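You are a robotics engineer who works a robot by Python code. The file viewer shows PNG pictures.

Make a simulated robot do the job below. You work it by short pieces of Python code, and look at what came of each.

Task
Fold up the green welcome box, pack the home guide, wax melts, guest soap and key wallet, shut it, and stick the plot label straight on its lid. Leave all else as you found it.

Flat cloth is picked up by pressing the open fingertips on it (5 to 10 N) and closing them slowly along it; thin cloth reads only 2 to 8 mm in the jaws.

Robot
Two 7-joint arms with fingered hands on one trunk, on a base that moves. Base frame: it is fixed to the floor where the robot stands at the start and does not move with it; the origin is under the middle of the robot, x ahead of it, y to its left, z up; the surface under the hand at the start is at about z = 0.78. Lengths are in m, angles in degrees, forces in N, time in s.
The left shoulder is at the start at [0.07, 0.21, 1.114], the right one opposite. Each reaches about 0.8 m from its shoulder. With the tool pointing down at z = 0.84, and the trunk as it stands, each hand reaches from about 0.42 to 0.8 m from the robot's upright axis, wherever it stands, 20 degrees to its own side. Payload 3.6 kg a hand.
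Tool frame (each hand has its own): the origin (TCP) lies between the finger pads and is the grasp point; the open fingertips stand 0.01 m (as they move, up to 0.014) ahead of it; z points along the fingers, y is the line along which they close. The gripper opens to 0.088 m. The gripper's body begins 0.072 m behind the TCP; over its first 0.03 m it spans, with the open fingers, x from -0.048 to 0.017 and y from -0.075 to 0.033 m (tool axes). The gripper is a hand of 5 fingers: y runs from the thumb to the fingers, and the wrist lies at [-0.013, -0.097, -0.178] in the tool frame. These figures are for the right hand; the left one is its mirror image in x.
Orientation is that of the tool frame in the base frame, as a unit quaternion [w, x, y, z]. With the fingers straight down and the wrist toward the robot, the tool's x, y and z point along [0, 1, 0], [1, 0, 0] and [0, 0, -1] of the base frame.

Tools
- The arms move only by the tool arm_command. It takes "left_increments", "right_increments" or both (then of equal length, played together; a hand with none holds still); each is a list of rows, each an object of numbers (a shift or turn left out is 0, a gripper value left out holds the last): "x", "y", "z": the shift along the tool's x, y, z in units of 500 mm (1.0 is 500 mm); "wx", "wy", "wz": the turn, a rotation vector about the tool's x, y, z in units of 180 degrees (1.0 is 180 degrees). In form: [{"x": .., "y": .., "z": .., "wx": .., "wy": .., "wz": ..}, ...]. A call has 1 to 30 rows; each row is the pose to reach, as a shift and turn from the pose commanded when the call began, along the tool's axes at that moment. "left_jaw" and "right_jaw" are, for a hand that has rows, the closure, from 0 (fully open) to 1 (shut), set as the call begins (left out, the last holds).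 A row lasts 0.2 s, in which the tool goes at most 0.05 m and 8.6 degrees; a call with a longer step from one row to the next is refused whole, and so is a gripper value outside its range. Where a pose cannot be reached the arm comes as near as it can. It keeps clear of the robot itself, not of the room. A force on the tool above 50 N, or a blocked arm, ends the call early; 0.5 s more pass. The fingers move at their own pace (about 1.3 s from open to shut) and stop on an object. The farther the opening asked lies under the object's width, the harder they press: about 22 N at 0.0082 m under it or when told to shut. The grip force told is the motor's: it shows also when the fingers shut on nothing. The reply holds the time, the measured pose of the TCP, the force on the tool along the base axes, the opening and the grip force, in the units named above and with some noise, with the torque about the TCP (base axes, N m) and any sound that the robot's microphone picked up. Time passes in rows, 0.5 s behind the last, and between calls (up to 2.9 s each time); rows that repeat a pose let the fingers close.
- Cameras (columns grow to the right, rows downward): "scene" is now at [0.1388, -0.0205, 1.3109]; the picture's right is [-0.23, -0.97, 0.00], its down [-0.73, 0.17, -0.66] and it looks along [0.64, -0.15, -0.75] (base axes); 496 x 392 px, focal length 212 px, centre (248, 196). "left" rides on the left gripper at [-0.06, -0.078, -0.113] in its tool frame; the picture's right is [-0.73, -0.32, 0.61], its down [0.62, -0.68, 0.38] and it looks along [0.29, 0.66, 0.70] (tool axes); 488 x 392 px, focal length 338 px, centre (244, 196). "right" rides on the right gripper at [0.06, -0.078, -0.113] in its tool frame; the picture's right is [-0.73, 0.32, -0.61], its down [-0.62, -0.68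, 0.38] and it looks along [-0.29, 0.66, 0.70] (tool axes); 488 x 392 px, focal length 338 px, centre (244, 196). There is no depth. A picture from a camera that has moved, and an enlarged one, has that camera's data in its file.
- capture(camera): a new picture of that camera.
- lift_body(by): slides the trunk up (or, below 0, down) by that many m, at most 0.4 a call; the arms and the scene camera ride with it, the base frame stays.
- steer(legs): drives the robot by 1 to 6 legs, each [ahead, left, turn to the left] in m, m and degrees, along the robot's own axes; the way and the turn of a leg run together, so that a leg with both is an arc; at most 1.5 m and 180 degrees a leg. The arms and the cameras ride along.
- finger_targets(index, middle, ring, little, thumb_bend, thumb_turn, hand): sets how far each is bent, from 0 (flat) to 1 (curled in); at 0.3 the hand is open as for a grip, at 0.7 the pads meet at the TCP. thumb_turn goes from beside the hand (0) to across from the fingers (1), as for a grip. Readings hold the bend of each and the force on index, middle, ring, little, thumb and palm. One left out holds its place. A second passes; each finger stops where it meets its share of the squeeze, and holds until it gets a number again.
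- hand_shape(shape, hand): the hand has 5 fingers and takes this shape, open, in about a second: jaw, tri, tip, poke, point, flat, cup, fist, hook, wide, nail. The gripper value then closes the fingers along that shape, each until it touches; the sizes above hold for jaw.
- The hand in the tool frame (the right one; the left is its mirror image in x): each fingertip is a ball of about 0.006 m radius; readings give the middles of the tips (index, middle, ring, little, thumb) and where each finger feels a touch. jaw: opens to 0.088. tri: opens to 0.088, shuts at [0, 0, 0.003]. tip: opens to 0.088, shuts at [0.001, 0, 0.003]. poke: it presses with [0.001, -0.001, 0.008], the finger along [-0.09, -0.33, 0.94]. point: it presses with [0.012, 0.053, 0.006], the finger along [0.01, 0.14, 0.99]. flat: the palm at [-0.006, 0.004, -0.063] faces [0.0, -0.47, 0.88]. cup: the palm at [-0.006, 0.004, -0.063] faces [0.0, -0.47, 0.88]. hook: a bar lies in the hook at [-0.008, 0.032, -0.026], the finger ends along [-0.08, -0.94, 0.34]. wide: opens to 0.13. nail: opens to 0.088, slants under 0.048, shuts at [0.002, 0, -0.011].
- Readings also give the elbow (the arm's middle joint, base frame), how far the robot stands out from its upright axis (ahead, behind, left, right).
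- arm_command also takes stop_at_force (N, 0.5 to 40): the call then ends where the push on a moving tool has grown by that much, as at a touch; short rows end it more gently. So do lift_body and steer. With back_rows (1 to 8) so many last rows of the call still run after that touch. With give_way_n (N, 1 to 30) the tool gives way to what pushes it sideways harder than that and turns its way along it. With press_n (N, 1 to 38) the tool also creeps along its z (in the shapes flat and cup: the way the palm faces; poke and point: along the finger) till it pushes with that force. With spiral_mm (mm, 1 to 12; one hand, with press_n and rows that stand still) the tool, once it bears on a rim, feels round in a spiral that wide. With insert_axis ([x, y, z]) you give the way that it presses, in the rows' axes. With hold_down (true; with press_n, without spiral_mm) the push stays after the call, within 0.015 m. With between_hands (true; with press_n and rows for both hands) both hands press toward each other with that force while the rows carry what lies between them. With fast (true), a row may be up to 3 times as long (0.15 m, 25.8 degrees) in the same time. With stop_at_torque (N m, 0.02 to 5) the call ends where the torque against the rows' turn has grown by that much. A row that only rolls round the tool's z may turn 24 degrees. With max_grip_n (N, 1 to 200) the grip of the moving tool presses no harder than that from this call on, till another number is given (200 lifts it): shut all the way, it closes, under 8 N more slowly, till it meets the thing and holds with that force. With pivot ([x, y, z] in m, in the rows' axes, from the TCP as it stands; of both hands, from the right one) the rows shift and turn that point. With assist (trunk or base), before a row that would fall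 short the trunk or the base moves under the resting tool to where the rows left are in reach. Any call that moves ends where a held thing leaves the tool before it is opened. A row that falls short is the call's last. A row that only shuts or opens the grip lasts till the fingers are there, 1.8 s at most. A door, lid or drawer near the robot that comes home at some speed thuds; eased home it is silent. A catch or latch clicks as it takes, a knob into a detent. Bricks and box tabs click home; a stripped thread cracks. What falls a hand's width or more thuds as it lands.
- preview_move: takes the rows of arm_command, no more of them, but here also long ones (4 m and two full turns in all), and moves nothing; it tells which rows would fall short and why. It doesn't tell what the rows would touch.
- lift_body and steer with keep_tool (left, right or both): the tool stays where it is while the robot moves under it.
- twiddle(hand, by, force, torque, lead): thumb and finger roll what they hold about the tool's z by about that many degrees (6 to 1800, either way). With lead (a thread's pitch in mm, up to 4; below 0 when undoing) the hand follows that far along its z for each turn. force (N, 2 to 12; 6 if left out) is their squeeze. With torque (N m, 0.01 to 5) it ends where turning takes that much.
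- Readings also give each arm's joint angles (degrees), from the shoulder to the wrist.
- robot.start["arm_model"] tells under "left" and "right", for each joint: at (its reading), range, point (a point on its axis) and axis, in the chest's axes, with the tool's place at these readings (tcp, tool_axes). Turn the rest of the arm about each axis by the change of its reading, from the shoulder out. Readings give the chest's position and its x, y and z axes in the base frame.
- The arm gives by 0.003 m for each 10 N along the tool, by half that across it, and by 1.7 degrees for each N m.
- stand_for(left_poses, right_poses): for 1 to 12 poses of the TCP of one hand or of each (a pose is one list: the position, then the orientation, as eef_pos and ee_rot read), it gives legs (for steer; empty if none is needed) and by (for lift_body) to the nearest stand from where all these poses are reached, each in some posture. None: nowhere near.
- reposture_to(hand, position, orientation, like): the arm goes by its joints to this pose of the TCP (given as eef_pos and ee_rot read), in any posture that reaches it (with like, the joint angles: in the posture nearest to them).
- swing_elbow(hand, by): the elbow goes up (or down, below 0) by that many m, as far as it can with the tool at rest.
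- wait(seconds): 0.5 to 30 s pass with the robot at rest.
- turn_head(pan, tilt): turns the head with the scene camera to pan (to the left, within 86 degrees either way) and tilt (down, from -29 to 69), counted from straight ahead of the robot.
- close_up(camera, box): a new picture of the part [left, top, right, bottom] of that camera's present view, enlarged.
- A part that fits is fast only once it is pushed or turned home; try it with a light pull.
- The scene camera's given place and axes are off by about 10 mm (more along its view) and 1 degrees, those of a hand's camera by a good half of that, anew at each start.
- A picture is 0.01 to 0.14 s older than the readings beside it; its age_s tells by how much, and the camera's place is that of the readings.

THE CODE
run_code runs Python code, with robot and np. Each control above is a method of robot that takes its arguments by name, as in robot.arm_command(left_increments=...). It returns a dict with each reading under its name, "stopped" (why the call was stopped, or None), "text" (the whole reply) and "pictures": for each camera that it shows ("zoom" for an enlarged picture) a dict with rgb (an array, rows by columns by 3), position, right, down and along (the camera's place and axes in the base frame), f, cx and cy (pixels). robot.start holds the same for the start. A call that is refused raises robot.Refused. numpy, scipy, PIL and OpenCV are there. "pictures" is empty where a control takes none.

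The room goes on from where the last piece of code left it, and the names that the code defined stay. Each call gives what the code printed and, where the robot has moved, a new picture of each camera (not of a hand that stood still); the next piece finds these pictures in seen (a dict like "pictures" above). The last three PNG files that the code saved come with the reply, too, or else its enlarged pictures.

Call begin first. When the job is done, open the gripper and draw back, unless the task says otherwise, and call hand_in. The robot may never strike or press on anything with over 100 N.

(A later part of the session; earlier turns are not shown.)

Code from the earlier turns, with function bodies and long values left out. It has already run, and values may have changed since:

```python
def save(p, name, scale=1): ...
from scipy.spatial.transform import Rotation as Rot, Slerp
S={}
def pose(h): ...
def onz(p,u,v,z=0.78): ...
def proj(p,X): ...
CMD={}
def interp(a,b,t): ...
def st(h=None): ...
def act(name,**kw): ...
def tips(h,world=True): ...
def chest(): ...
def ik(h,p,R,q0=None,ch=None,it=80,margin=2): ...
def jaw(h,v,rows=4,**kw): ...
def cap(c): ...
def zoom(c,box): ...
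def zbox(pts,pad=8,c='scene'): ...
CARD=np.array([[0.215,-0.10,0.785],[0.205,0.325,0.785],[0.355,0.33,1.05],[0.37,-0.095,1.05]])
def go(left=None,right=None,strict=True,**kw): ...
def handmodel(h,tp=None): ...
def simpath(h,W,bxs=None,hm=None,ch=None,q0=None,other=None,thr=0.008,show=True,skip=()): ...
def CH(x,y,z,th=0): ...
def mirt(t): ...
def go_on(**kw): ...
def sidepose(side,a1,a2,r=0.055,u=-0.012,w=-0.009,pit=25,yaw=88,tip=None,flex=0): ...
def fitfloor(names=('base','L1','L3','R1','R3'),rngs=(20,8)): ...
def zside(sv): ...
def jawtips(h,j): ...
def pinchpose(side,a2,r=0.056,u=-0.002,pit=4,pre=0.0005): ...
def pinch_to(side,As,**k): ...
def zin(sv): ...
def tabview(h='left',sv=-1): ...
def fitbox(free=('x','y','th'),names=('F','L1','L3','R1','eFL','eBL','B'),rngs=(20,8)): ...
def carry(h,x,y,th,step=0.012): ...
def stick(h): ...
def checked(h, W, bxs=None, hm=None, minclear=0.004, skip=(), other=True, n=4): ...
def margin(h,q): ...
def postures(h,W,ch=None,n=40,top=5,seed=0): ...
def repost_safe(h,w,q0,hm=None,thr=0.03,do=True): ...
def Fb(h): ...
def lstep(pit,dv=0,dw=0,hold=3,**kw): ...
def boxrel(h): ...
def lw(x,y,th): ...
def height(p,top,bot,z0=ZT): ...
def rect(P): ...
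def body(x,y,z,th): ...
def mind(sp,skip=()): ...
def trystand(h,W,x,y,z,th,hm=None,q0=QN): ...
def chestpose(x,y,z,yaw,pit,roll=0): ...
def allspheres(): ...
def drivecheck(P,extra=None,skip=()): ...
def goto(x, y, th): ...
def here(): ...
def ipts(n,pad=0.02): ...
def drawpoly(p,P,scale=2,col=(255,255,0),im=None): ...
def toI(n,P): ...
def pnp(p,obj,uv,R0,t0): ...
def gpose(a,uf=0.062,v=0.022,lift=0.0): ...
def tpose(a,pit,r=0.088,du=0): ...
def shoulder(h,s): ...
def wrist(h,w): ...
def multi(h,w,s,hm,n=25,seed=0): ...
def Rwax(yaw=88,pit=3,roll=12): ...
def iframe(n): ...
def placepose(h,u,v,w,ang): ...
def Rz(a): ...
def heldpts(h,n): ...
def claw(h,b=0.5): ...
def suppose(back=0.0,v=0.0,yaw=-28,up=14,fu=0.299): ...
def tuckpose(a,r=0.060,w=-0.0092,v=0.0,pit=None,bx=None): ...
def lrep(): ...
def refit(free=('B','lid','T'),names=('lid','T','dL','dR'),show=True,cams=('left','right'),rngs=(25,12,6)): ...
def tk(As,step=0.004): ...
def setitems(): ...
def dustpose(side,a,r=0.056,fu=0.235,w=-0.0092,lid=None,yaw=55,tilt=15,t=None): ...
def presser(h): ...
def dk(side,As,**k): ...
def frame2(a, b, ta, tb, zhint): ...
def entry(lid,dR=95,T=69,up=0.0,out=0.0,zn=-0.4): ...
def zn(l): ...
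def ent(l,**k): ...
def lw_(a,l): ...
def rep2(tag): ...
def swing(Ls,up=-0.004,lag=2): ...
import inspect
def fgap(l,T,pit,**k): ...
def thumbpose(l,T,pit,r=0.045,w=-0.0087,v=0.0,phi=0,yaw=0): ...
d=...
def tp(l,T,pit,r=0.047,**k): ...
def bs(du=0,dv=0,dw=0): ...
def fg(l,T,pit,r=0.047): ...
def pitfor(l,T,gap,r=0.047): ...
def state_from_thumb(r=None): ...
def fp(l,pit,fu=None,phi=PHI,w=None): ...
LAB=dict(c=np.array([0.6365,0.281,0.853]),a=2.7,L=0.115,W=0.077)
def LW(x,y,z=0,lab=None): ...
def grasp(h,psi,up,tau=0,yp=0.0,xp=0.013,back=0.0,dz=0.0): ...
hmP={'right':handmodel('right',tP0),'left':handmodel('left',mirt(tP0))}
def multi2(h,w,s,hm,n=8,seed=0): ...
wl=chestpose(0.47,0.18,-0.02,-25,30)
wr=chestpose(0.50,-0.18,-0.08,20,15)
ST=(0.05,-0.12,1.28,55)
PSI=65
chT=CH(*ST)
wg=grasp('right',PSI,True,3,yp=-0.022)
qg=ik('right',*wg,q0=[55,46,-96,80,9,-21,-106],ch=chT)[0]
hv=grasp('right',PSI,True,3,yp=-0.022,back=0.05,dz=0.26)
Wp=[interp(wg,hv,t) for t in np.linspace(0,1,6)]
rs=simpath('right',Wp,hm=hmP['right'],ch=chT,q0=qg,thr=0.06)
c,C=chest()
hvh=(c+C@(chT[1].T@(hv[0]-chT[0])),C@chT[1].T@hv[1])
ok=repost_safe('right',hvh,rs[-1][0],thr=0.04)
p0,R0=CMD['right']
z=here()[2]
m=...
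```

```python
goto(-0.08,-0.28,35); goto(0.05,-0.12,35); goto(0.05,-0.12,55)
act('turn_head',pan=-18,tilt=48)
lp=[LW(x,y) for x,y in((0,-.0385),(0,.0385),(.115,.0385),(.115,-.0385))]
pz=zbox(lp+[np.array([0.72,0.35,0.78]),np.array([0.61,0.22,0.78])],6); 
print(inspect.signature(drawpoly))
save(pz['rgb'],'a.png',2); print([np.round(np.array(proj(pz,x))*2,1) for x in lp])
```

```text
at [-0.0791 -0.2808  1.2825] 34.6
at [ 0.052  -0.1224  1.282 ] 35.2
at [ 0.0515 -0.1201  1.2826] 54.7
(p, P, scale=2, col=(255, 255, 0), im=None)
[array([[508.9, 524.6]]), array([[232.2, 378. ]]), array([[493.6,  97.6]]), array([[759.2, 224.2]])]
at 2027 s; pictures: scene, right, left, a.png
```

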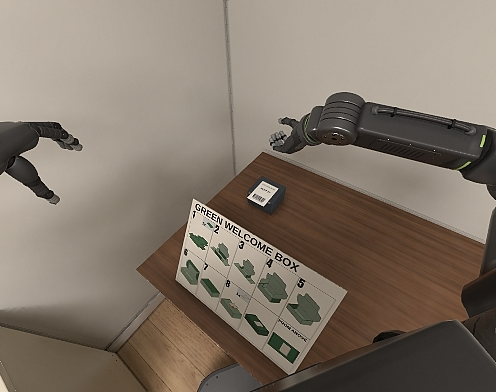

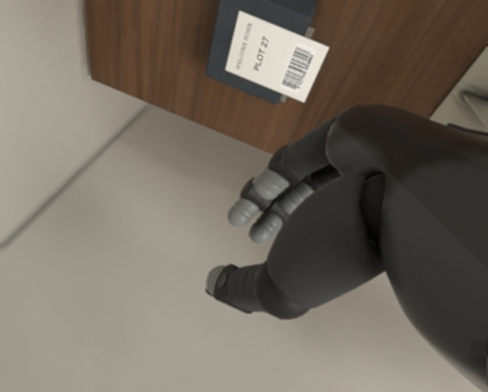

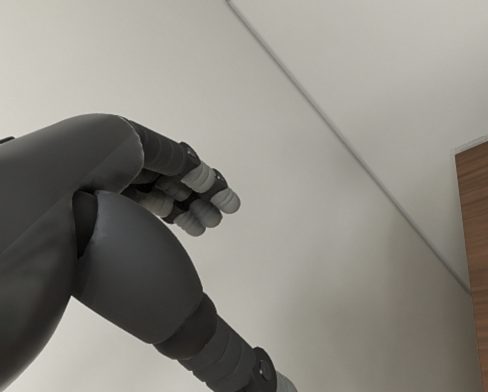

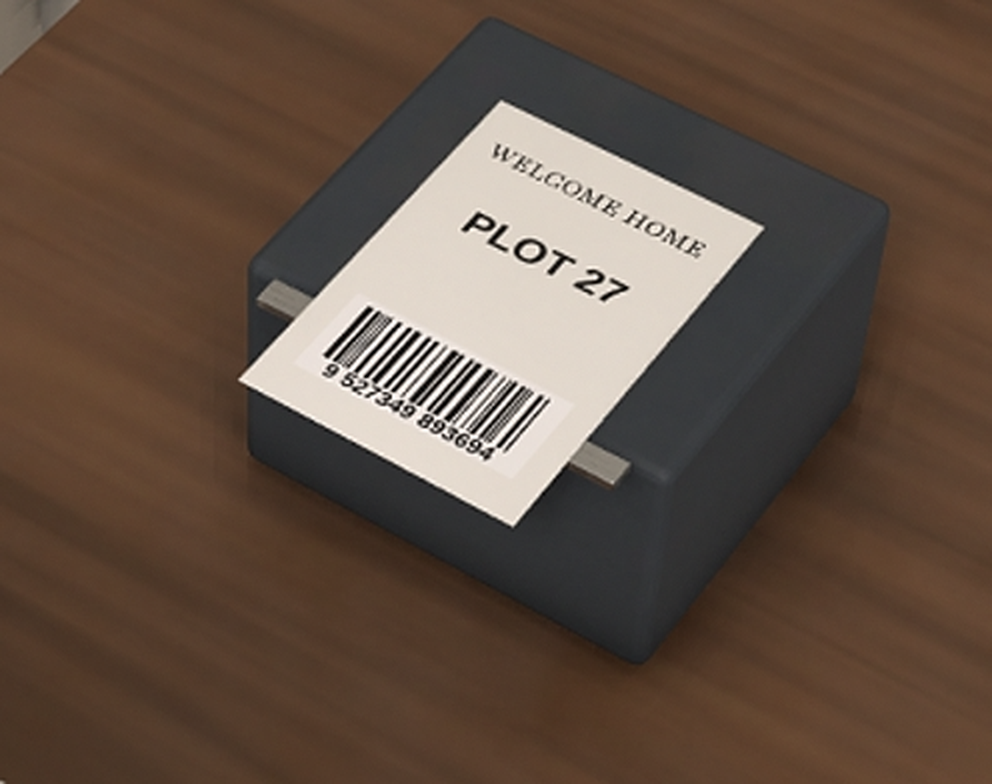

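```python
import cv2
from scipy.optimize import least_squares
def labpts(lab=None): return np.array([LW(x,y,0,lab) for x,y in((0,-.0385),(0,.0385),(.115,.0385),(.115,-.0385))])
def edgepts(p,P,rng=8,n=14,thr=25):
    # sub-pixel bright->dark edge points along the sides of the polygon P (3D)
    g=cv2.GaussianBlur(p['rgb'].astype(np.float32)[...,2]*0.6+p['rgb'].astype(np.float32)[...,0]*0.4,(0,0),0.7); uv=proj(p,P); cen=uv.mean(0); out=[]
    from scipy.ndimage import map_coordinates
    for i in range(len(P)):
        a,b=uv[i],uv[(i+1)%len(P)]; d=(b-a)/np.linalg.norm(b-a); nn=np.array([d[1],-d[0]]); nn*=np.sign(nn@((a+b)/2-cen))
        for t in np.linspace(0.06,0.94,n):
            x=a+(b-a)*t; s=np.arange(-rng,rng+0.01,0.25); X=x+s[:,None]*nn
            if (X<1).any() or (X[:,0]>g.shape[1]-2).any() or (X[:,1]>g.shape[0]-2).any(): continue
            v=map_coordinates(g,[X[:,1]-0.5,X[:,0]-0.5],order=1); dv=v[:-4]-v[4:]; dv[v[:-4]<110]=0; k=np.argmax(dv)
            if dv[k]<thr or k<2 or k>len(dv)-3: continue
            ww=np.clip(dv[max(k-4,0):k+5]-dv[k]*0.5,0,None); ss=(s[2:-2][max(k-4,0):k+5]*ww).sum()/ww.sum()
            out.append((i,x+ss*nn))
    return out
def eres(p,P,E):
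    uv=proj(p,P); r=[]
    for i,x in E:
        a,b=uv[i],uv[(i+1)%len(P)]; d=(b-a)/np.linalg.norm(b-a); r.append((x-a)@[d[1],-d[0]])
    return np.array(r)
def fitquad(ps,c0,R0,L=0.115,W=0.077,freesize=False,rngs=(12,6,3),flat=False):
    x=np.r_[0,0,0,0,0,0,L,W]
    def mk(x):
        R=Rot.from_rotvec(x[3:6]).as_matrix()@R0; l,w=(x[6],x[7]) if freesize else (L,W)
        return c0+x[:3]+np.array([[-l/2,-w/2,0],[-l/2,w/2,0],[l/2,w/2,0],[l/2,-w/2,0]])@R.T,R
    for rg_ in rngs:
        Es=[edgepts(p,mk(x)[0],rg_*max(1,p['f']/700)) for p in ps]
        f=lambda x:np.concatenate([eres(p,mk(x)[0],E)*min(1,500/p['f']) for p,E in zip(ps,Es)]+[x[3:5]*(1000 if flat else 0.5),x[:3]*10,(x[6:]-[L,W])*(10 if freesize else 1000)])
        r=least_squares(f,x,loss='soft_l1',f_scale=0.5,x_scale=[.001]*3+[.01]*3+[.001]*2); x=r.x
    P,R=mk(x); print('n',[len(E) for E in Es],'med',round(np.median(np.abs(r.fun)),2),'c',np.round(P.mean(0),4),'ypr',np.round(Rot.from_matrix(R).as_euler('ZYX',degrees=True),2),'size',np.round(x[6:],4))
    return P.mean(0),R,P
views=[]
for back,dz in((0.06,0.16),(0.07,0.06),(0.05,0.012)):
    w=grasp('right',PSI,True,3,yp=-0.022,back=back,dz=dz)
    checked('right',[w],hm=hmP['right'],minclear=0.015)
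    go_on(right=w,step=0.025,hold=2); act('wait',seconds=0.5)
    p=cap('right'); views.append(p)
    save(np.array(drawpoly(p,labpts())),'abc'[len(views)-1]+'.png',1)
R0l=Rot.from_euler('z',LAB['a'],degrees=True).as_matrix()
for v in views: fitquad([v],LAB['c'],R0l)
fitquad(views,LAB['c'],R0l,freesize=True)
```

```text
right: p=[0.5683 0.1986 1.0169] dcmd=[-0.9128 -0.1199  0.6028]mm/0.2deg F=[-0.9, -0.6, -0.3] ff=[0.1, 0.0, 0.0, 0.1, 0.1, 0.0] gap=0.0221 q=[63.6, 65.2, -90.0, 117.5, 20.6, -43.9, -110.9]
right: p=[0.5661 0.1895 0.9161] dcmd=[ 0.6766  0.0196 -0.7205]mm/0.2deg F=[0.3, 0.0, -0.3] ff=[0.0, 0.0, 0.0, 0.0, 0.1, 0.0] gap=0.0221 q=[49.5, 59.0, -89.2, 105.5, 1.3, -36.6, -99.8]
right: p=[0.5731 0.2071 0.8666] dcmd=[ 0.0979 -0.8593 -1.1738]mm/0.3deg F=[0.7, 1.0, -0.2] ff=[0.0, 0.0, 0.1, 0.0, 0.0, 0.0] gap=0.0221 q=[45.2, 51.7, -87.8, 93.1, -4.7, -31.4, -96.3]
n [56] med 0.05 c [0.6334 0.2771 0.8558] ypr [ 2.45 -0.16  0.26] size [0.115 0.077]
n [56] med 0.05 c [0.6334 0.2763 0.8546] ypr [3.02 0.19 0.04] size [0.115 0.077]
n [50] med 0.06 c [0.6333 0.2781 0.8546] ypr [2.6  0.04 0.03] size [0.115 0.077]
n [56, 56, 50] med 0.26 c [0.6336 0.2781 0.8544] ypr [ 2.75  0.26 -0.07] size [0.1155 0.0775]
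at 2034 s; pictures: scene, right, a.png, b.png, c.png
```

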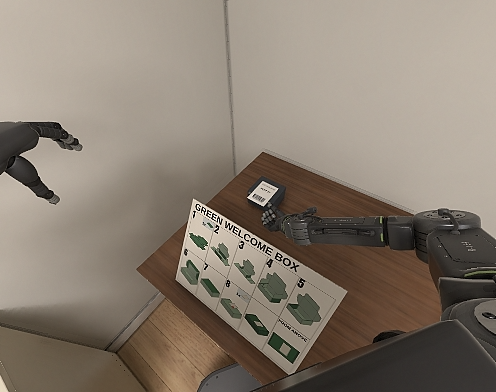

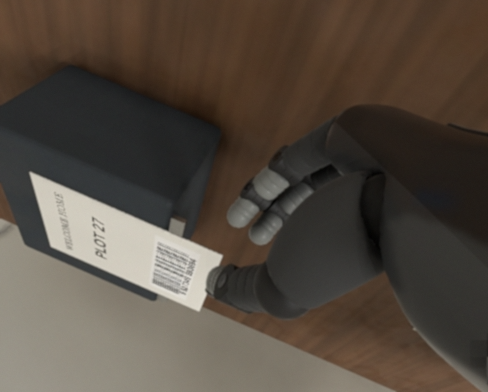

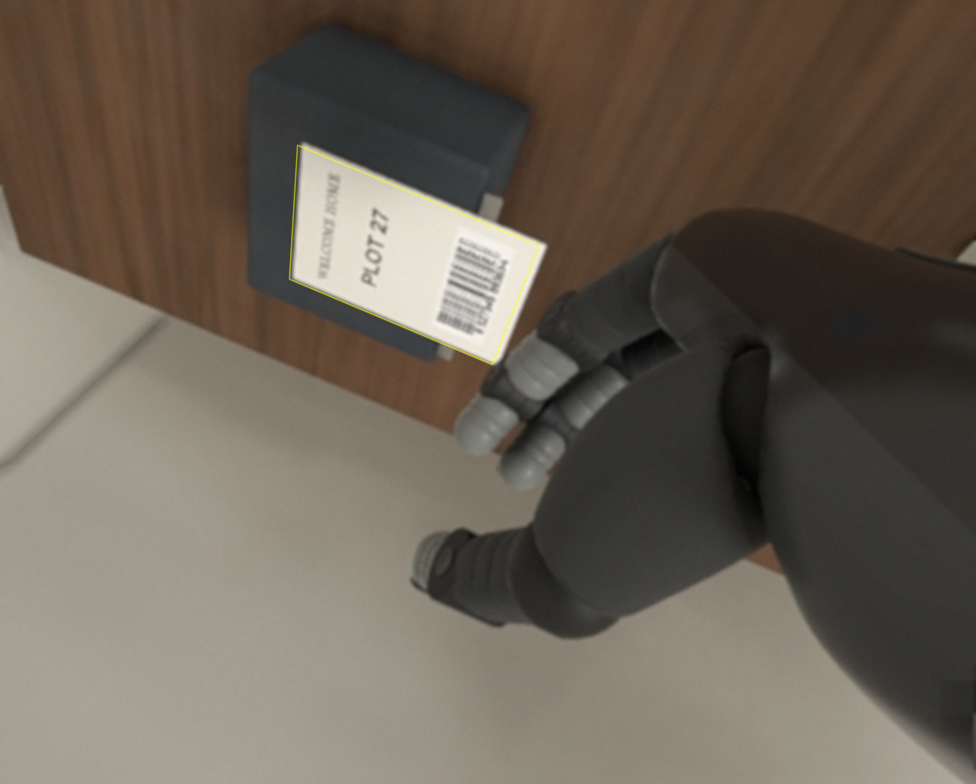

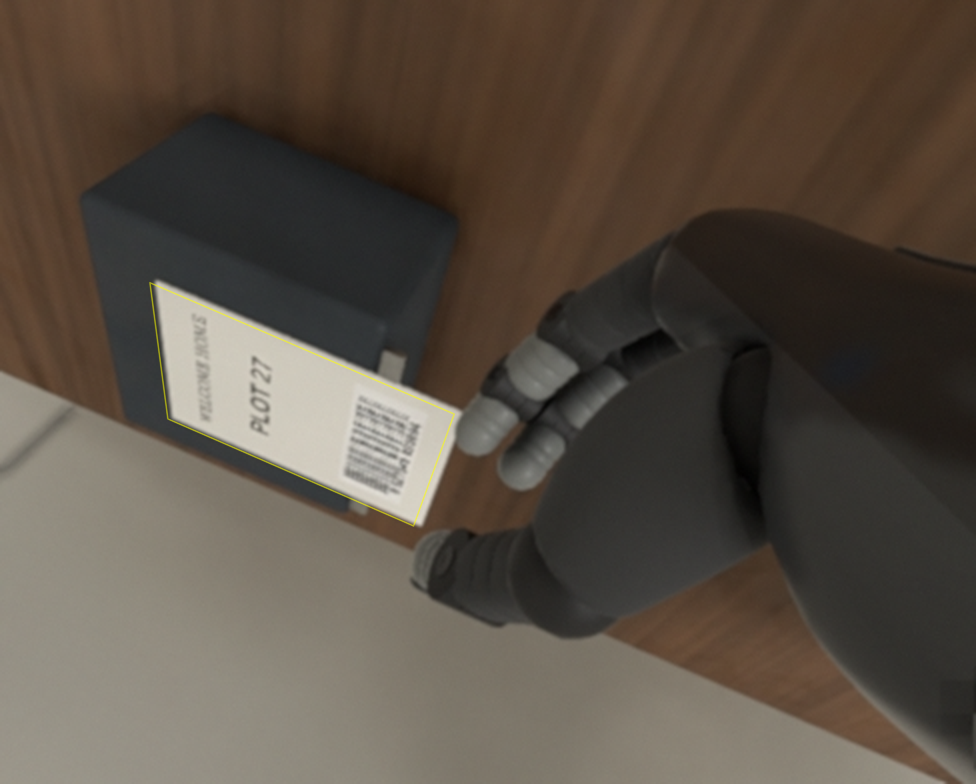

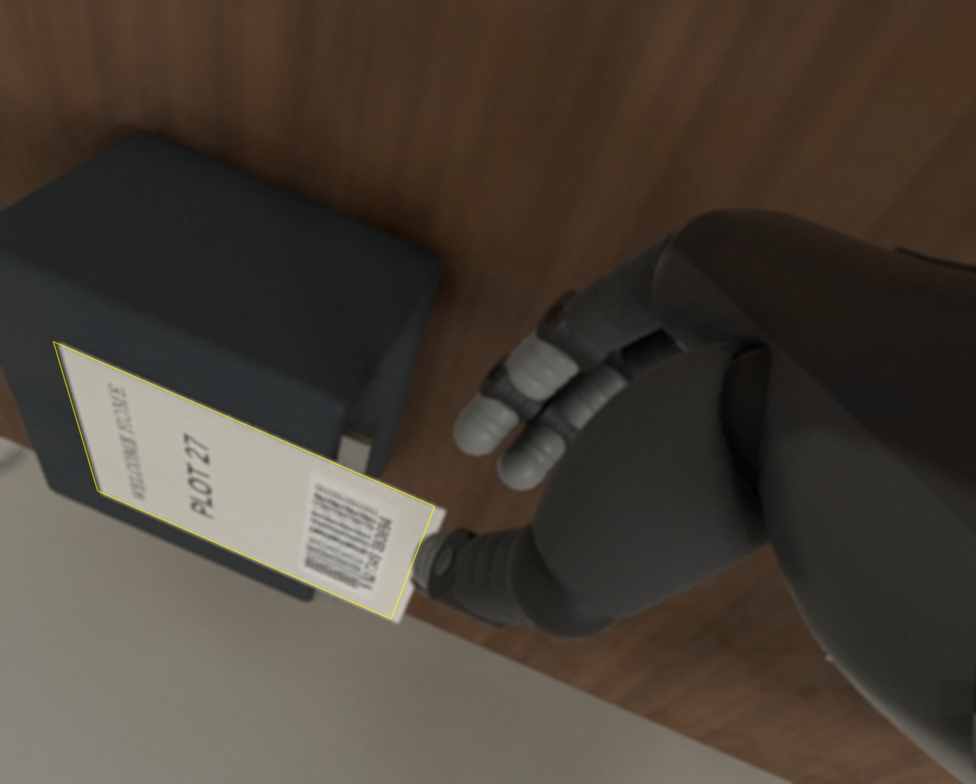

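```python
LAB.update(c=np.array([0.6335,0.278,0.8544]),a=2.7)
go_on(right=grasp('right',PSI,True,3,yp=-0.022,back=0.07,dz=0.05),step=0.02)
act('hand_shape',shape='tri',hand='right'); jaw('right',0.8,rows=8,max_grip_n=12); act('wait',seconds=1.0)
tT=tips('right',False); hmT=handmodel('right'); print(S['right_bend'],S['right_finger_gap'],tT)
p=views[-1]
for uv in[(341,436),(372,441),(367,474)]: 
    x=onz(p,uv[0]/2,uv[1]/2,0.853); print(Rot.from_euler('z',-2.7,degrees=True).apply(x-LW(0,0)))
```

```text
right: p=[0.5629 0.1867 0.9081] dcmd=[ 0.4766  0.2196 -0.1205]mm/0.3deg F=[-0.2, 0.5, 0.3] ff=[0.0, 0.0, 0.1, 0.0, 0.1, 0.1] gap=0.0221 q=[49.8, 58.7, -91.2, 105.1, -1.2, -36.6, -97.0]
[0.62, 0.62, 0.95, 0.96, 0.61, 1.0] 0.0183 [[ 0.0067  0.015   0.0031]
 [-0.007   0.0151  0.0029]
 [-0.0202 -0.006  -0.0461]
 [-0.0304 -0.0066 -0.0515]
 [ 0.     -0.0164  0.0022]]
[ 0.0325 -0.0485 -0.0014]
[ 0.0242 -0.0519 -0.0014]
[ 0.0235 -0.0371 -0.0014]
at 2040 s; pictures: scene, right
```

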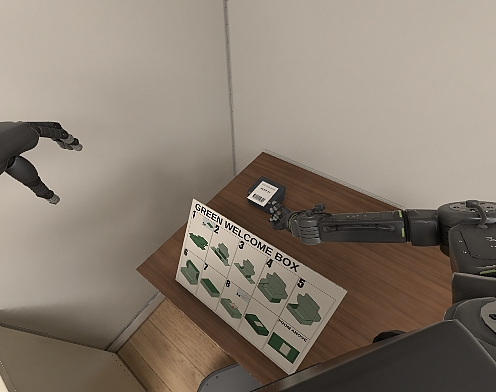

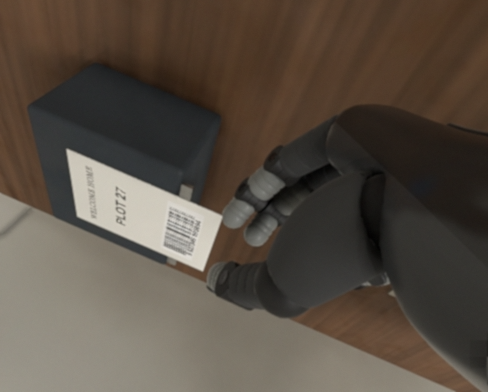

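```python
act('hand_shape',shape='tip',hand='right'); jaw('right',0.8,rows=8,max_grip_n=12); act('wait',seconds=1.0)
tI=tips('right',False); hmI=handmodel('right'); print(S['right_bend'],S['right_finger_gap'],tI)
jaw('right',1.0,rows=5,max_grip_n=10); act('wait',seconds=0.6)
print(S['right_bend'],S['right_finger_gap'],tips('right',False)[[0,4]],S['right_finger forces'])
p=cap('right'); pz=zoom('right',[160,150,340,300]); save(pz['rgb'],'a.png',2)
jaw('right',0.8,rows=4); act('wait',seconds=0.6); print(tips('right',False)[[0,4]])
```

```text
[0.62, 0.93, 0.95, 0.96, 0.63, 1.0] 0.016 [[-0.0001  0.0144  0.0028]
 [-0.0073 -0.0035 -0.0406]
 [-0.0215 -0.0064 -0.0461]
 [-0.0304 -0.0066 -0.0515]
 [ 0.     -0.0151  0.0034]]
[0.72, 0.99, 1.0, 1.0, 0.7, 1.0] 0.0 [[ 0.0023 -0.0025  0.0013]
 [-0.0065  0.0005  0.0009]] [0.0, 0.0, 0.0, 0.0, 0.1, 0.0]
[[ 0.0004  0.0142  0.0026]
 [-0.0002 -0.0148  0.0031]]
at 2052 s; pictures: scene, a.png
```

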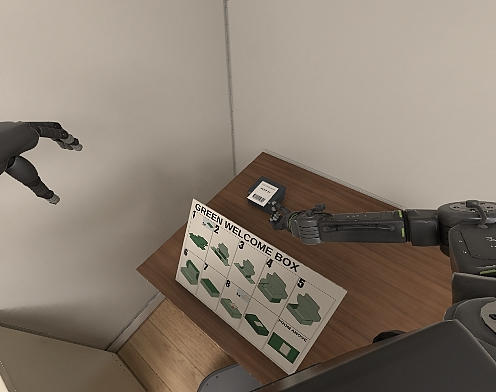

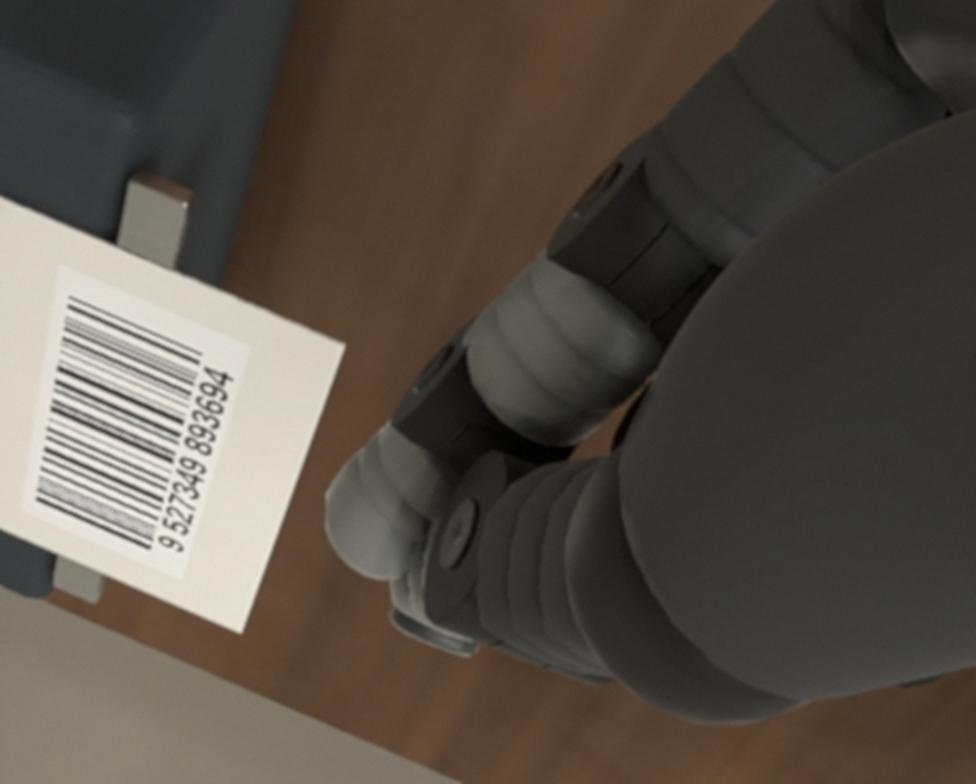

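```python
act('hand_shape',shape='tri',hand='right'); jaw('right',0.78,rows=8,max_grip_n=12); act('wait',seconds=1.5)
tT=tips('right',False); hmT=handmodel('right'); print(S['right_bend'],S['right_finger_gap'],tT)
PSI=54
def g_(back=0,dz=0,xp=0.0105): return grasp('right',PSI,True,0,yp=-0.020,xp=xp,back=back,dz=dz)
W=[g_(0.06,0.02),g_(0.04,0),g_(0.02),g_(0)]
simpath('right',W,hm=hmT,thr=0.05,skip=('label','disp'))
checked('right',W,hm=hmT,minclear=0.015,skip=('label','disp'))
go_on(right=W[:2],step=0.012,hold=2)
p=cap('right'); c_,R_,P_=fitquad([p],LAB['c'],R0l)
def inlab(X): return Rot.from_euler('z',-LAB['a'],degrees=True).apply(np.array(X)-LW(0,0))
print(np.round(inlab(tips('right')[[0,1,4]]),4))
im=drawpoly(p,P_)
from PIL import ImageDraw
d=ImageDraw.Draw(im)
for t in tips('right')[[0,1,4]]:
    u,v=proj(p,t)[0]*2; rr=2*0.006*p['f']/((t-p['position'])@p['along']); d.ellipse([u-rr,v-rr,u+rr,v+rr],outline=(255,0,0))
save(np.array(im),'a.png',1)
```

```text
[0.61, 0.61, 0.95, 0.96, 0.61, 1.0] 0.0205 [[ 0.0071  0.0156  0.0033]
 [-0.0076  0.0166  0.0032]
 [-0.0214 -0.0066 -0.0453]
 [-0.0305 -0.0068 -0.0516]
 [ 0.     -0.0166  0.002 ]]
0 [ 42  48 -86  98 -11 -48 -87] e=0 table/middle1:48 card/fore:41 card/wrist:42
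1 [ 42  44 -86  90 -11 -44 -86] e=0 table/index1:37 table/little1:47 table/middle1:28 table/palm:45 table/ring1:42 card/fore:49
2 [ 44  42 -86  85  -9 -42 -87] e=0 table/index1:37 table/little1:47 table/middle1:28 table/palm:45 table/ring1:42
3 [ 46  39 -86  80  -7 -39 -88] e=0 table/index1:37 table/little1:47 table/middle1:28 table/palm:45 table/ring1:42
right: p=[0.5637 0.2202 0.8542] dcmd=[-0.1863  0.3315 -0.2   ]mm/0.2deg F=[0.3, -0.8, -0.4] ff=[0.0, 0.1, 0.0, 0.1, 0.0, 0.0] gap=0.0205 q=[42.3, 44.2, -86.5, 90.0, -11.8, -44.3, -85.6]
n [54] med 0.06 c [0.6346 0.2774 0.8555] ypr [2.65 0.   0.02] size [0.115 0.077]
[[-0.0072 -0.056  -0.0158]
 [-0.0192 -0.0474 -0.0168]
 [-0.0138 -0.0528  0.0164]]
Traceback (most recent call last):
  File "code257", line 14, in <module>
    d=ImageDraw.Draw(im)
AttributeError: 'numpy.ndarray' object has no attribute '_ensure_mutable'
at 2059 s; pictures: scene, right
```

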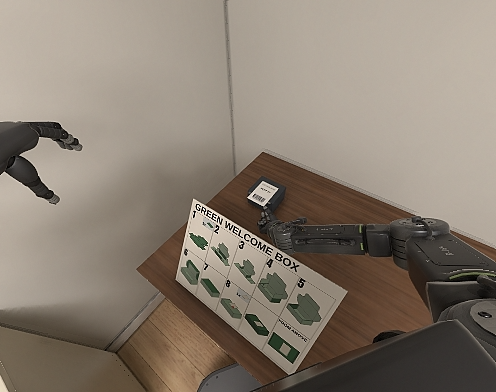

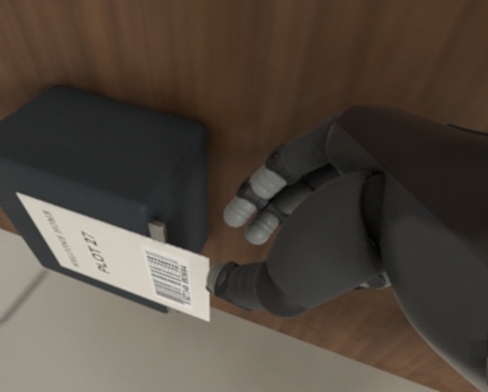

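```python
def drawtips(p,im,h='right',ks=(0,1,4),sc=2):
    im=np.ascontiguousarray(im)
    for k in ks:
        t=tips(h)[k]; u,v=proj(p,t)[0]*sc; rr=sc*0.006*p['f']/((t-p['position'])@p['along']); cv2.circle(im,(int(round(u)),int(round(v))),int(rr),(255,0,0),1)
    return im
pz=zoom('right',[120,160,310,330]); save(drawtips(pz,drawpoly(pz,P_)),'a.png',1)
LAB.update(c=np.array([0.6341,0.2777,0.855]))
go_on(right=[g_(0.02),g_(0)],step=0.005,hold=2)
p=cap('right'); c_,R_,P_=fitquad([p],LAB['c'],R0l)
print(np.round(inlab(tips('right')[[0,1,4]]),4))
save(drawtips(p,drawpoly(p,P_)),'b.png',1)
pz=zbox([LW(0.02,0)+d for d in np.array([[.05,.05,0],[-.05,-.06,-.03],[-.05,.05,0],[.05,-.06,0]])],2); save(drawtips(pz,drawpoly(pz,P_)),'c.png',1)
```

```text
right: p=[0.5873 0.2536 0.8557] dcmd=[0.8528 0.5992 0.7   ]mm/0.2deg F=[-0.8, -0.5, 0.5] ff=[0.0, 0.1, 0.0, 0.0, 0.0, 0.0] gap=0.0205 q=[46.0, 39.8, -86.6, 80.9, -7.4, -39.4, -88.4]
n [42] med 0.03 c [0.6329 0.2781 0.8566] ypr [ 2.7   0.07 -0.02] size [0.115 0.077]
[[ 0.0173 -0.0234 -0.0149]
 [ 0.0054 -0.0149 -0.0159]
 [ 0.0108 -0.0202  0.0173]]
at 2061 s; pictures: scene, right, a.png, b.png, c.png
```

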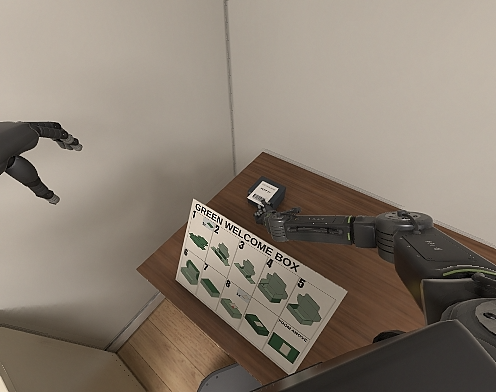

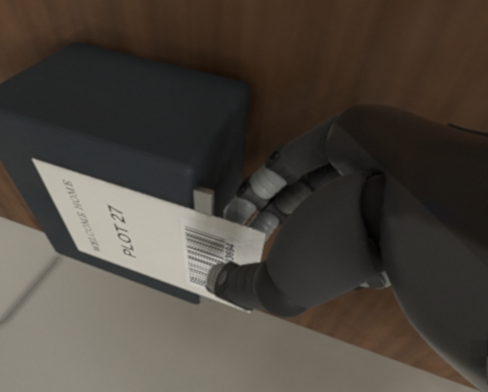

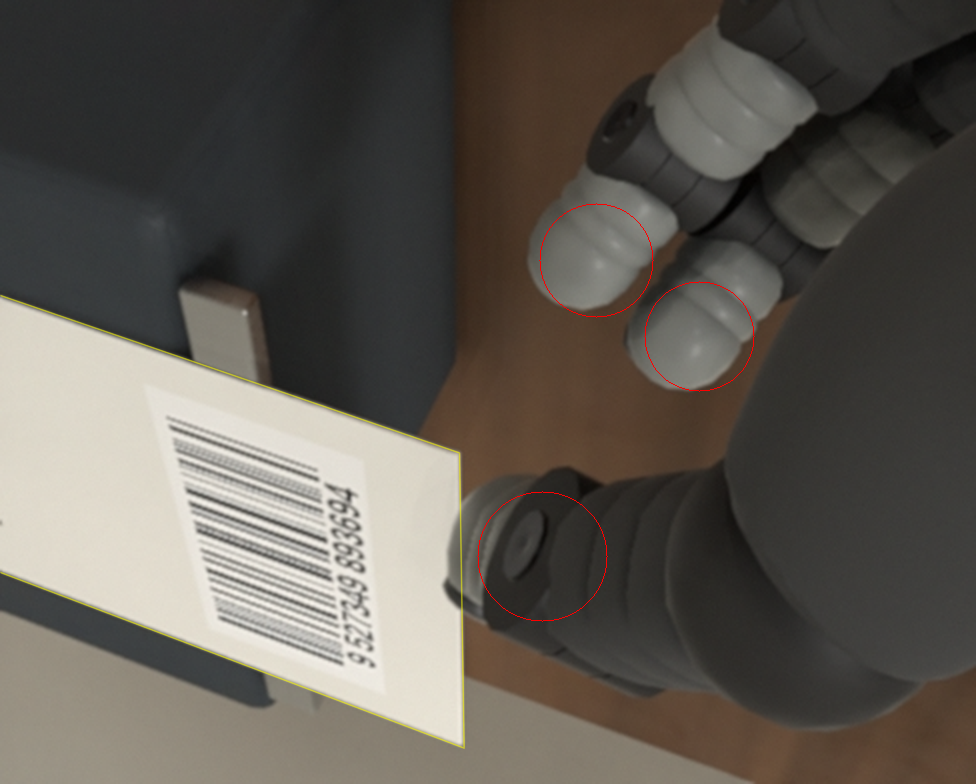

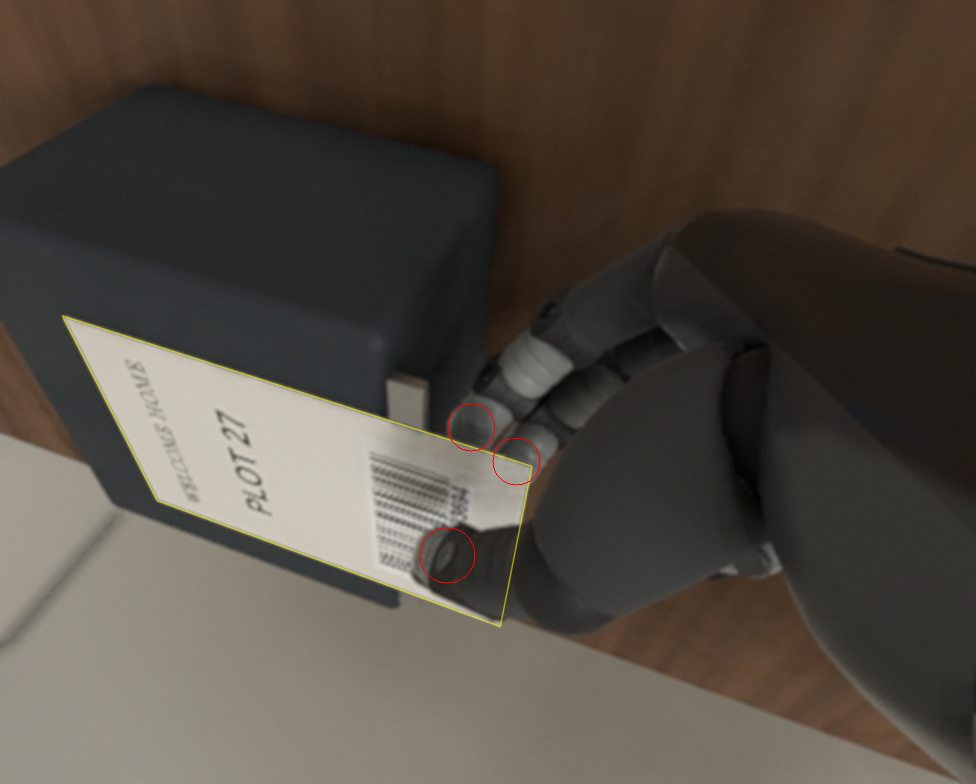

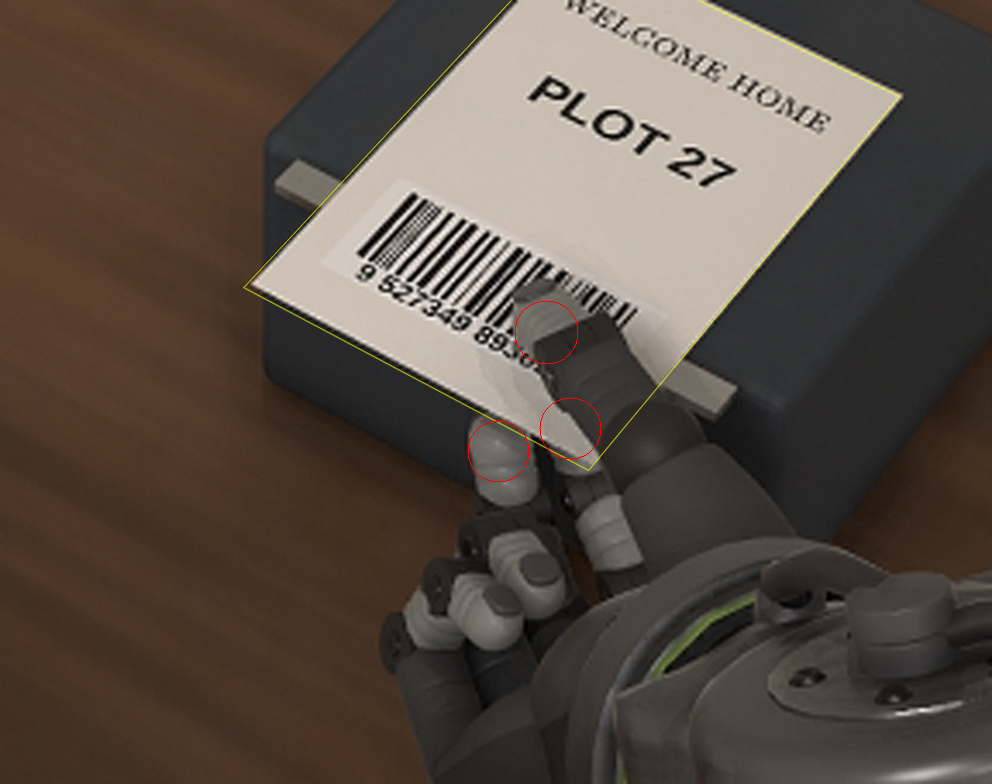

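```python
pz=zoom('right',[175,170,295,290]); save(drawtips(pz,drawpoly(pz,P_)),'a.png',1)
Rl=Rot.from_euler('z',-2.7,degrees=True); O=P_[:2].mean(0)
for uv in[(388,379),(421,380),(424,425),(428,384)]:
    print([np.round(Rl.apply(onz(p,uv[0]/2,uv[1]/2,z)-O),4) for z in(c_[2]-0.001,c_[2]-0.003)])
# index/middle ball centres as seen
for k,uv in((0,(468,425)),(1,(512,461))):
    print(k,np.round(Rl.apply(onz(p,uv[0]/2,uv[1]/2,tips('right')[k][2])-O),4))
```

```text
[array([ 0.032 , -0.0501, -0.0011]), array([ 0.0331, -0.0478, -0.0031])]
[array([ 0.0249, -0.0527, -0.0011]), array([ 0.0257, -0.0505, -0.0031])]
[array([ 0.0242, -0.0393, -0.0011]), array([ 0.0251, -0.0367, -0.0031])]
[array([ 0.0234, -0.0522, -0.0011]), array([ 0.0242, -0.0499, -0.0031])]
0 [ 0.0193 -0.0244 -0.0166]
1 [ 0.0075 -0.0148 -0.0176]
at 2061 s; pictures: a.png
```

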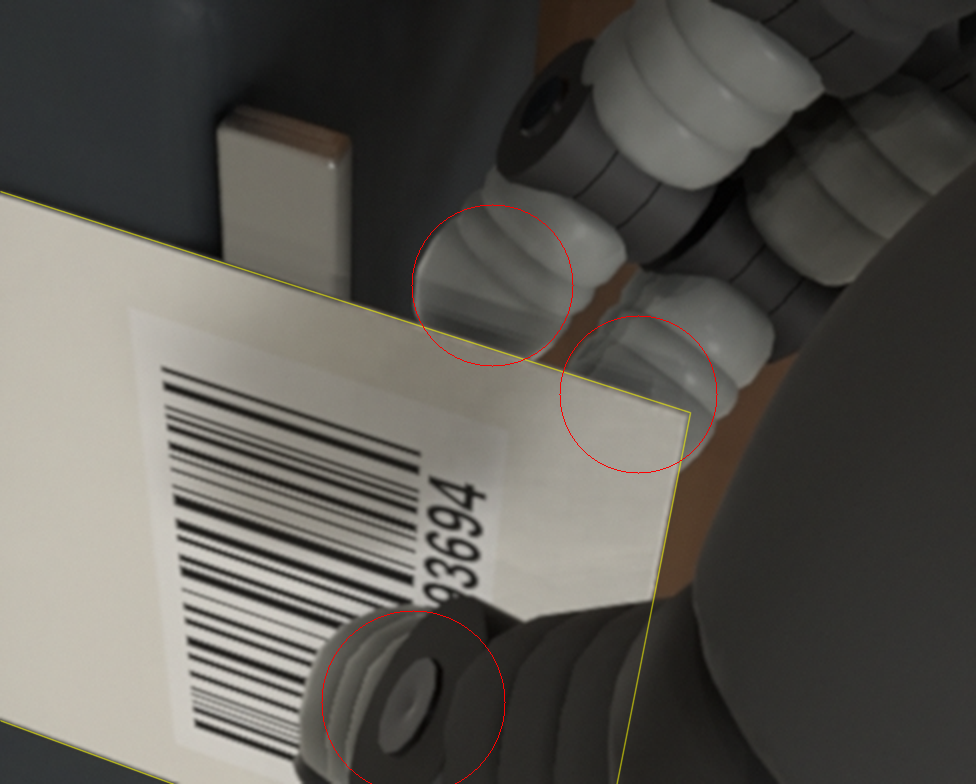

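```python
go_on(right=g_(0,0.0003,xp=0.0085),step=0.003,hold=2)
r=jaw('right',1.0,rows=8,max_grip_n=6); act('wait',seconds=0.8); st('right')
print(S['right_bend'],tips('right',False)[[0,1,4]],S.get('right_grip_force'))
p=cap('right'); c_,R_,P_=fitquad([p],LAB['c'],R0l)
save(drawtips(p,drawpoly(p,P_)),'b.png',1)
pz=zbox(list(labpts())+[np.array([0.56,0.22,0.82])],6); save(pz['rgb'],'c.png',2)
```

```text
right: p=[0.5847 0.2536 0.8564] dcmd=[0.2505 0.6934 1.1   ]mm/0.3deg F=[0.6, -0.9, 0.5] ff=[0.0, 0.0, 0.0, 0.0, 0.1, 0.1] gap=0.0205 q=[45.9, 39.7, -86.6, 81.3, -7.5, -39.9, -88.4]
right: p=[0.5846 0.2536 0.8564] dcmd=[0.1505 0.6934 1.1   ]mm/0.3deg F=[0.3, -0.5, -0.6] ff=[2.5, 2.9, 0.0, 0.1, 5.5, 0.1] gap=0.0 q=[45.9, 39.7, -86.6, 81.3, -7.5, -39.9, -88.4]
[0.7, 0.71, 1.0, 1.0, 0.7, 1.0] [[ 0.0073  0.0043  0.0041]
 [-0.0076  0.0026  0.0032]
 [ 0.0003 -0.0056  0.0021]] 6.1
n [45] med 0.08 c [0.6322 0.2776 0.859 ] ypr [ 2.67 -1.15  4.02] size [0.115 0.077]
at 2066 s; pictures: scene, right, b.png, c.png
```

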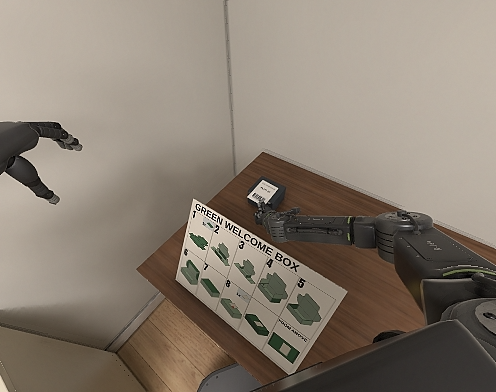

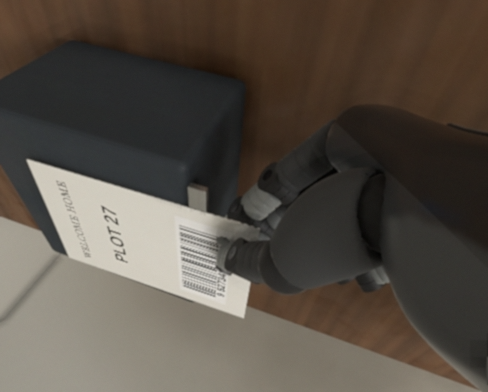

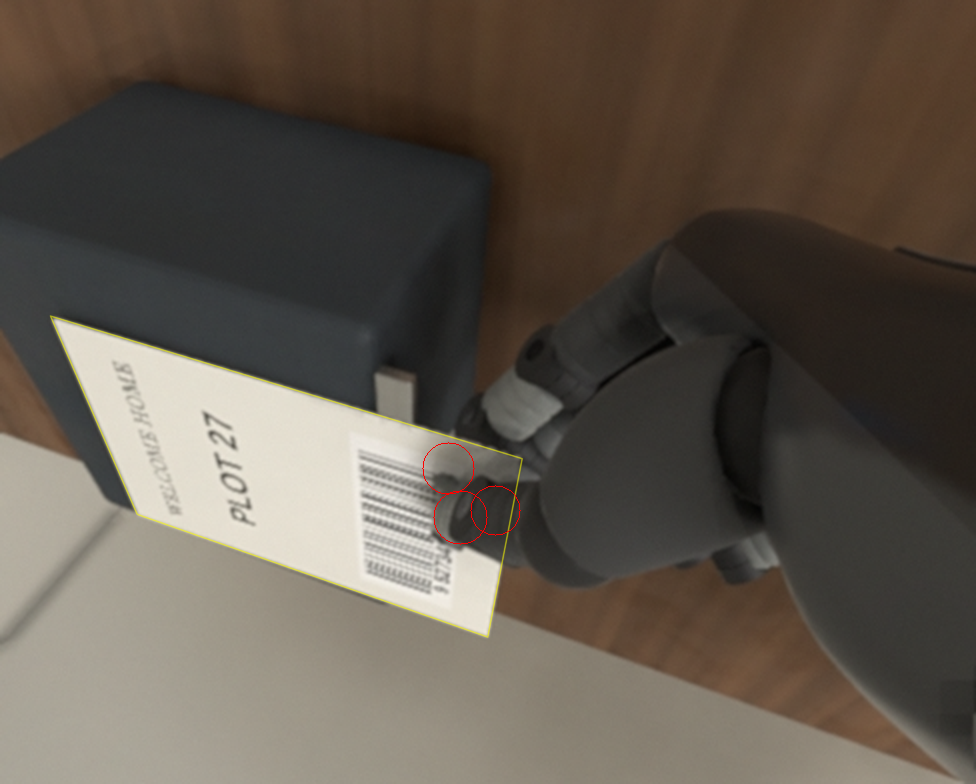

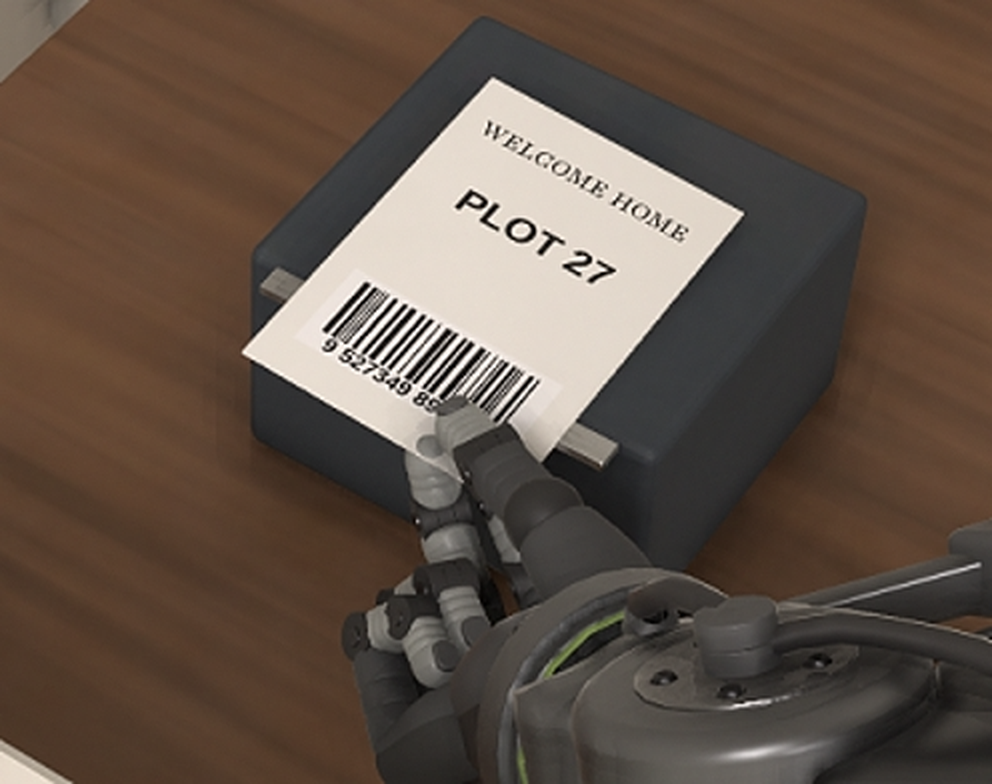

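```python
def inhand(show='b.png',guess=None):
    global LH
    p=cap('right'); pr,Rr=pose('right')
    c0,R0=(pr+Rr@LH[0],Rr@LH[1]) if guess is None else guess
    c,R,P=fitquad([p],c0,R0); LH=(Rr.T@(c-pr),Rr.T@R)
    print('in hand',np.round(LH[0],4),np.round(Rot.from_matrix(LH[1]).as_rotvec(degrees=True),2))
    if show: save(drawpoly(p,P),show,1)
    return c,R,P
inhand(None,(c_,R_))
p0,R0=CMD['right']
for d in ([-0.001,0,0.003],[-0.003,-0.001,0.008],[-0.006,-0.003,0.02]):
    r=go(right=(p0+d,R0),step=0.002,hold=1,quiet=True,strict=False); print(r['stopped']); rep2(d); inhand()
    if r['stopped'] or np.linalg.norm(Fb('right'))>4: break
pz=zbox(list(labpts())+[np.array([0.56,0.22,0.82]),np.array([0.7,0.32,0.89])],6); save(pz['rgb'],'c.png',2)
```

```text
n [43] med 0.06 c [0.6322 0.2777 0.859 ] ypr [ 2.68 -1.13  3.98] size [0.115 0.077]
in hand [ 0.0268 -0.0026  0.0462] [ 90.97 -28.14  28.38]
None
[-0.001, 0, 0.003] R [0.9 0.1 0.6] [2.6, 2.7, 0.0, 0.0, 5.4, 0.0] L [-1.1  0.2  0.2] [0.1, 0.0, 0.0, 0.1, 0.0, 0.0]
n [38] med 0.04 c [0.6311 0.2769 0.8623] ypr [ 3.29 -0.74  5.03] size [0.115 0.077]
in hand [ 0.0281 -0.0042  0.0461] [ 91.9  -28.11  29.5 ]
None
[-0.003, -0.001, 0.008] R [-1.  -0.3  0.2] [2.6, 2.9, 0.0, 0.0, 5.5, 0.0] L [-0.  -1.  -0.3] [0.1, 0.0, 0.0, 0.0, 0.0, 0.0]
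n [37] med 0.04 c [0.6303 0.2774 0.8665] ypr [ 3.4 -0.7  5. ] size [0.115 0.077]
in hand [ 0.0283 -0.0029  0.0474] [ 91.73 -28.29  29.75]
None
[-0.006, -0.003, 0.02] R [0.8 0.4 0. ] [2.6, 2.8, 0.0, 0.0, 5.3, 0.1] L [ 0.6 -0.1  0.1] [0.1, 0.0, 0.1, 0.0, 0.0, 0.0]
n [36] med 0.07 c [0.6271 0.276  0.8784] ypr [ 3.38 -0.88  5.16] size [0.115 0.077]
in hand [ 0.0283 -0.0041  0.0477] [ 91.89 -28.25  29.51]
at 2069 s; pictures: scene, right, b.png, c.png
```

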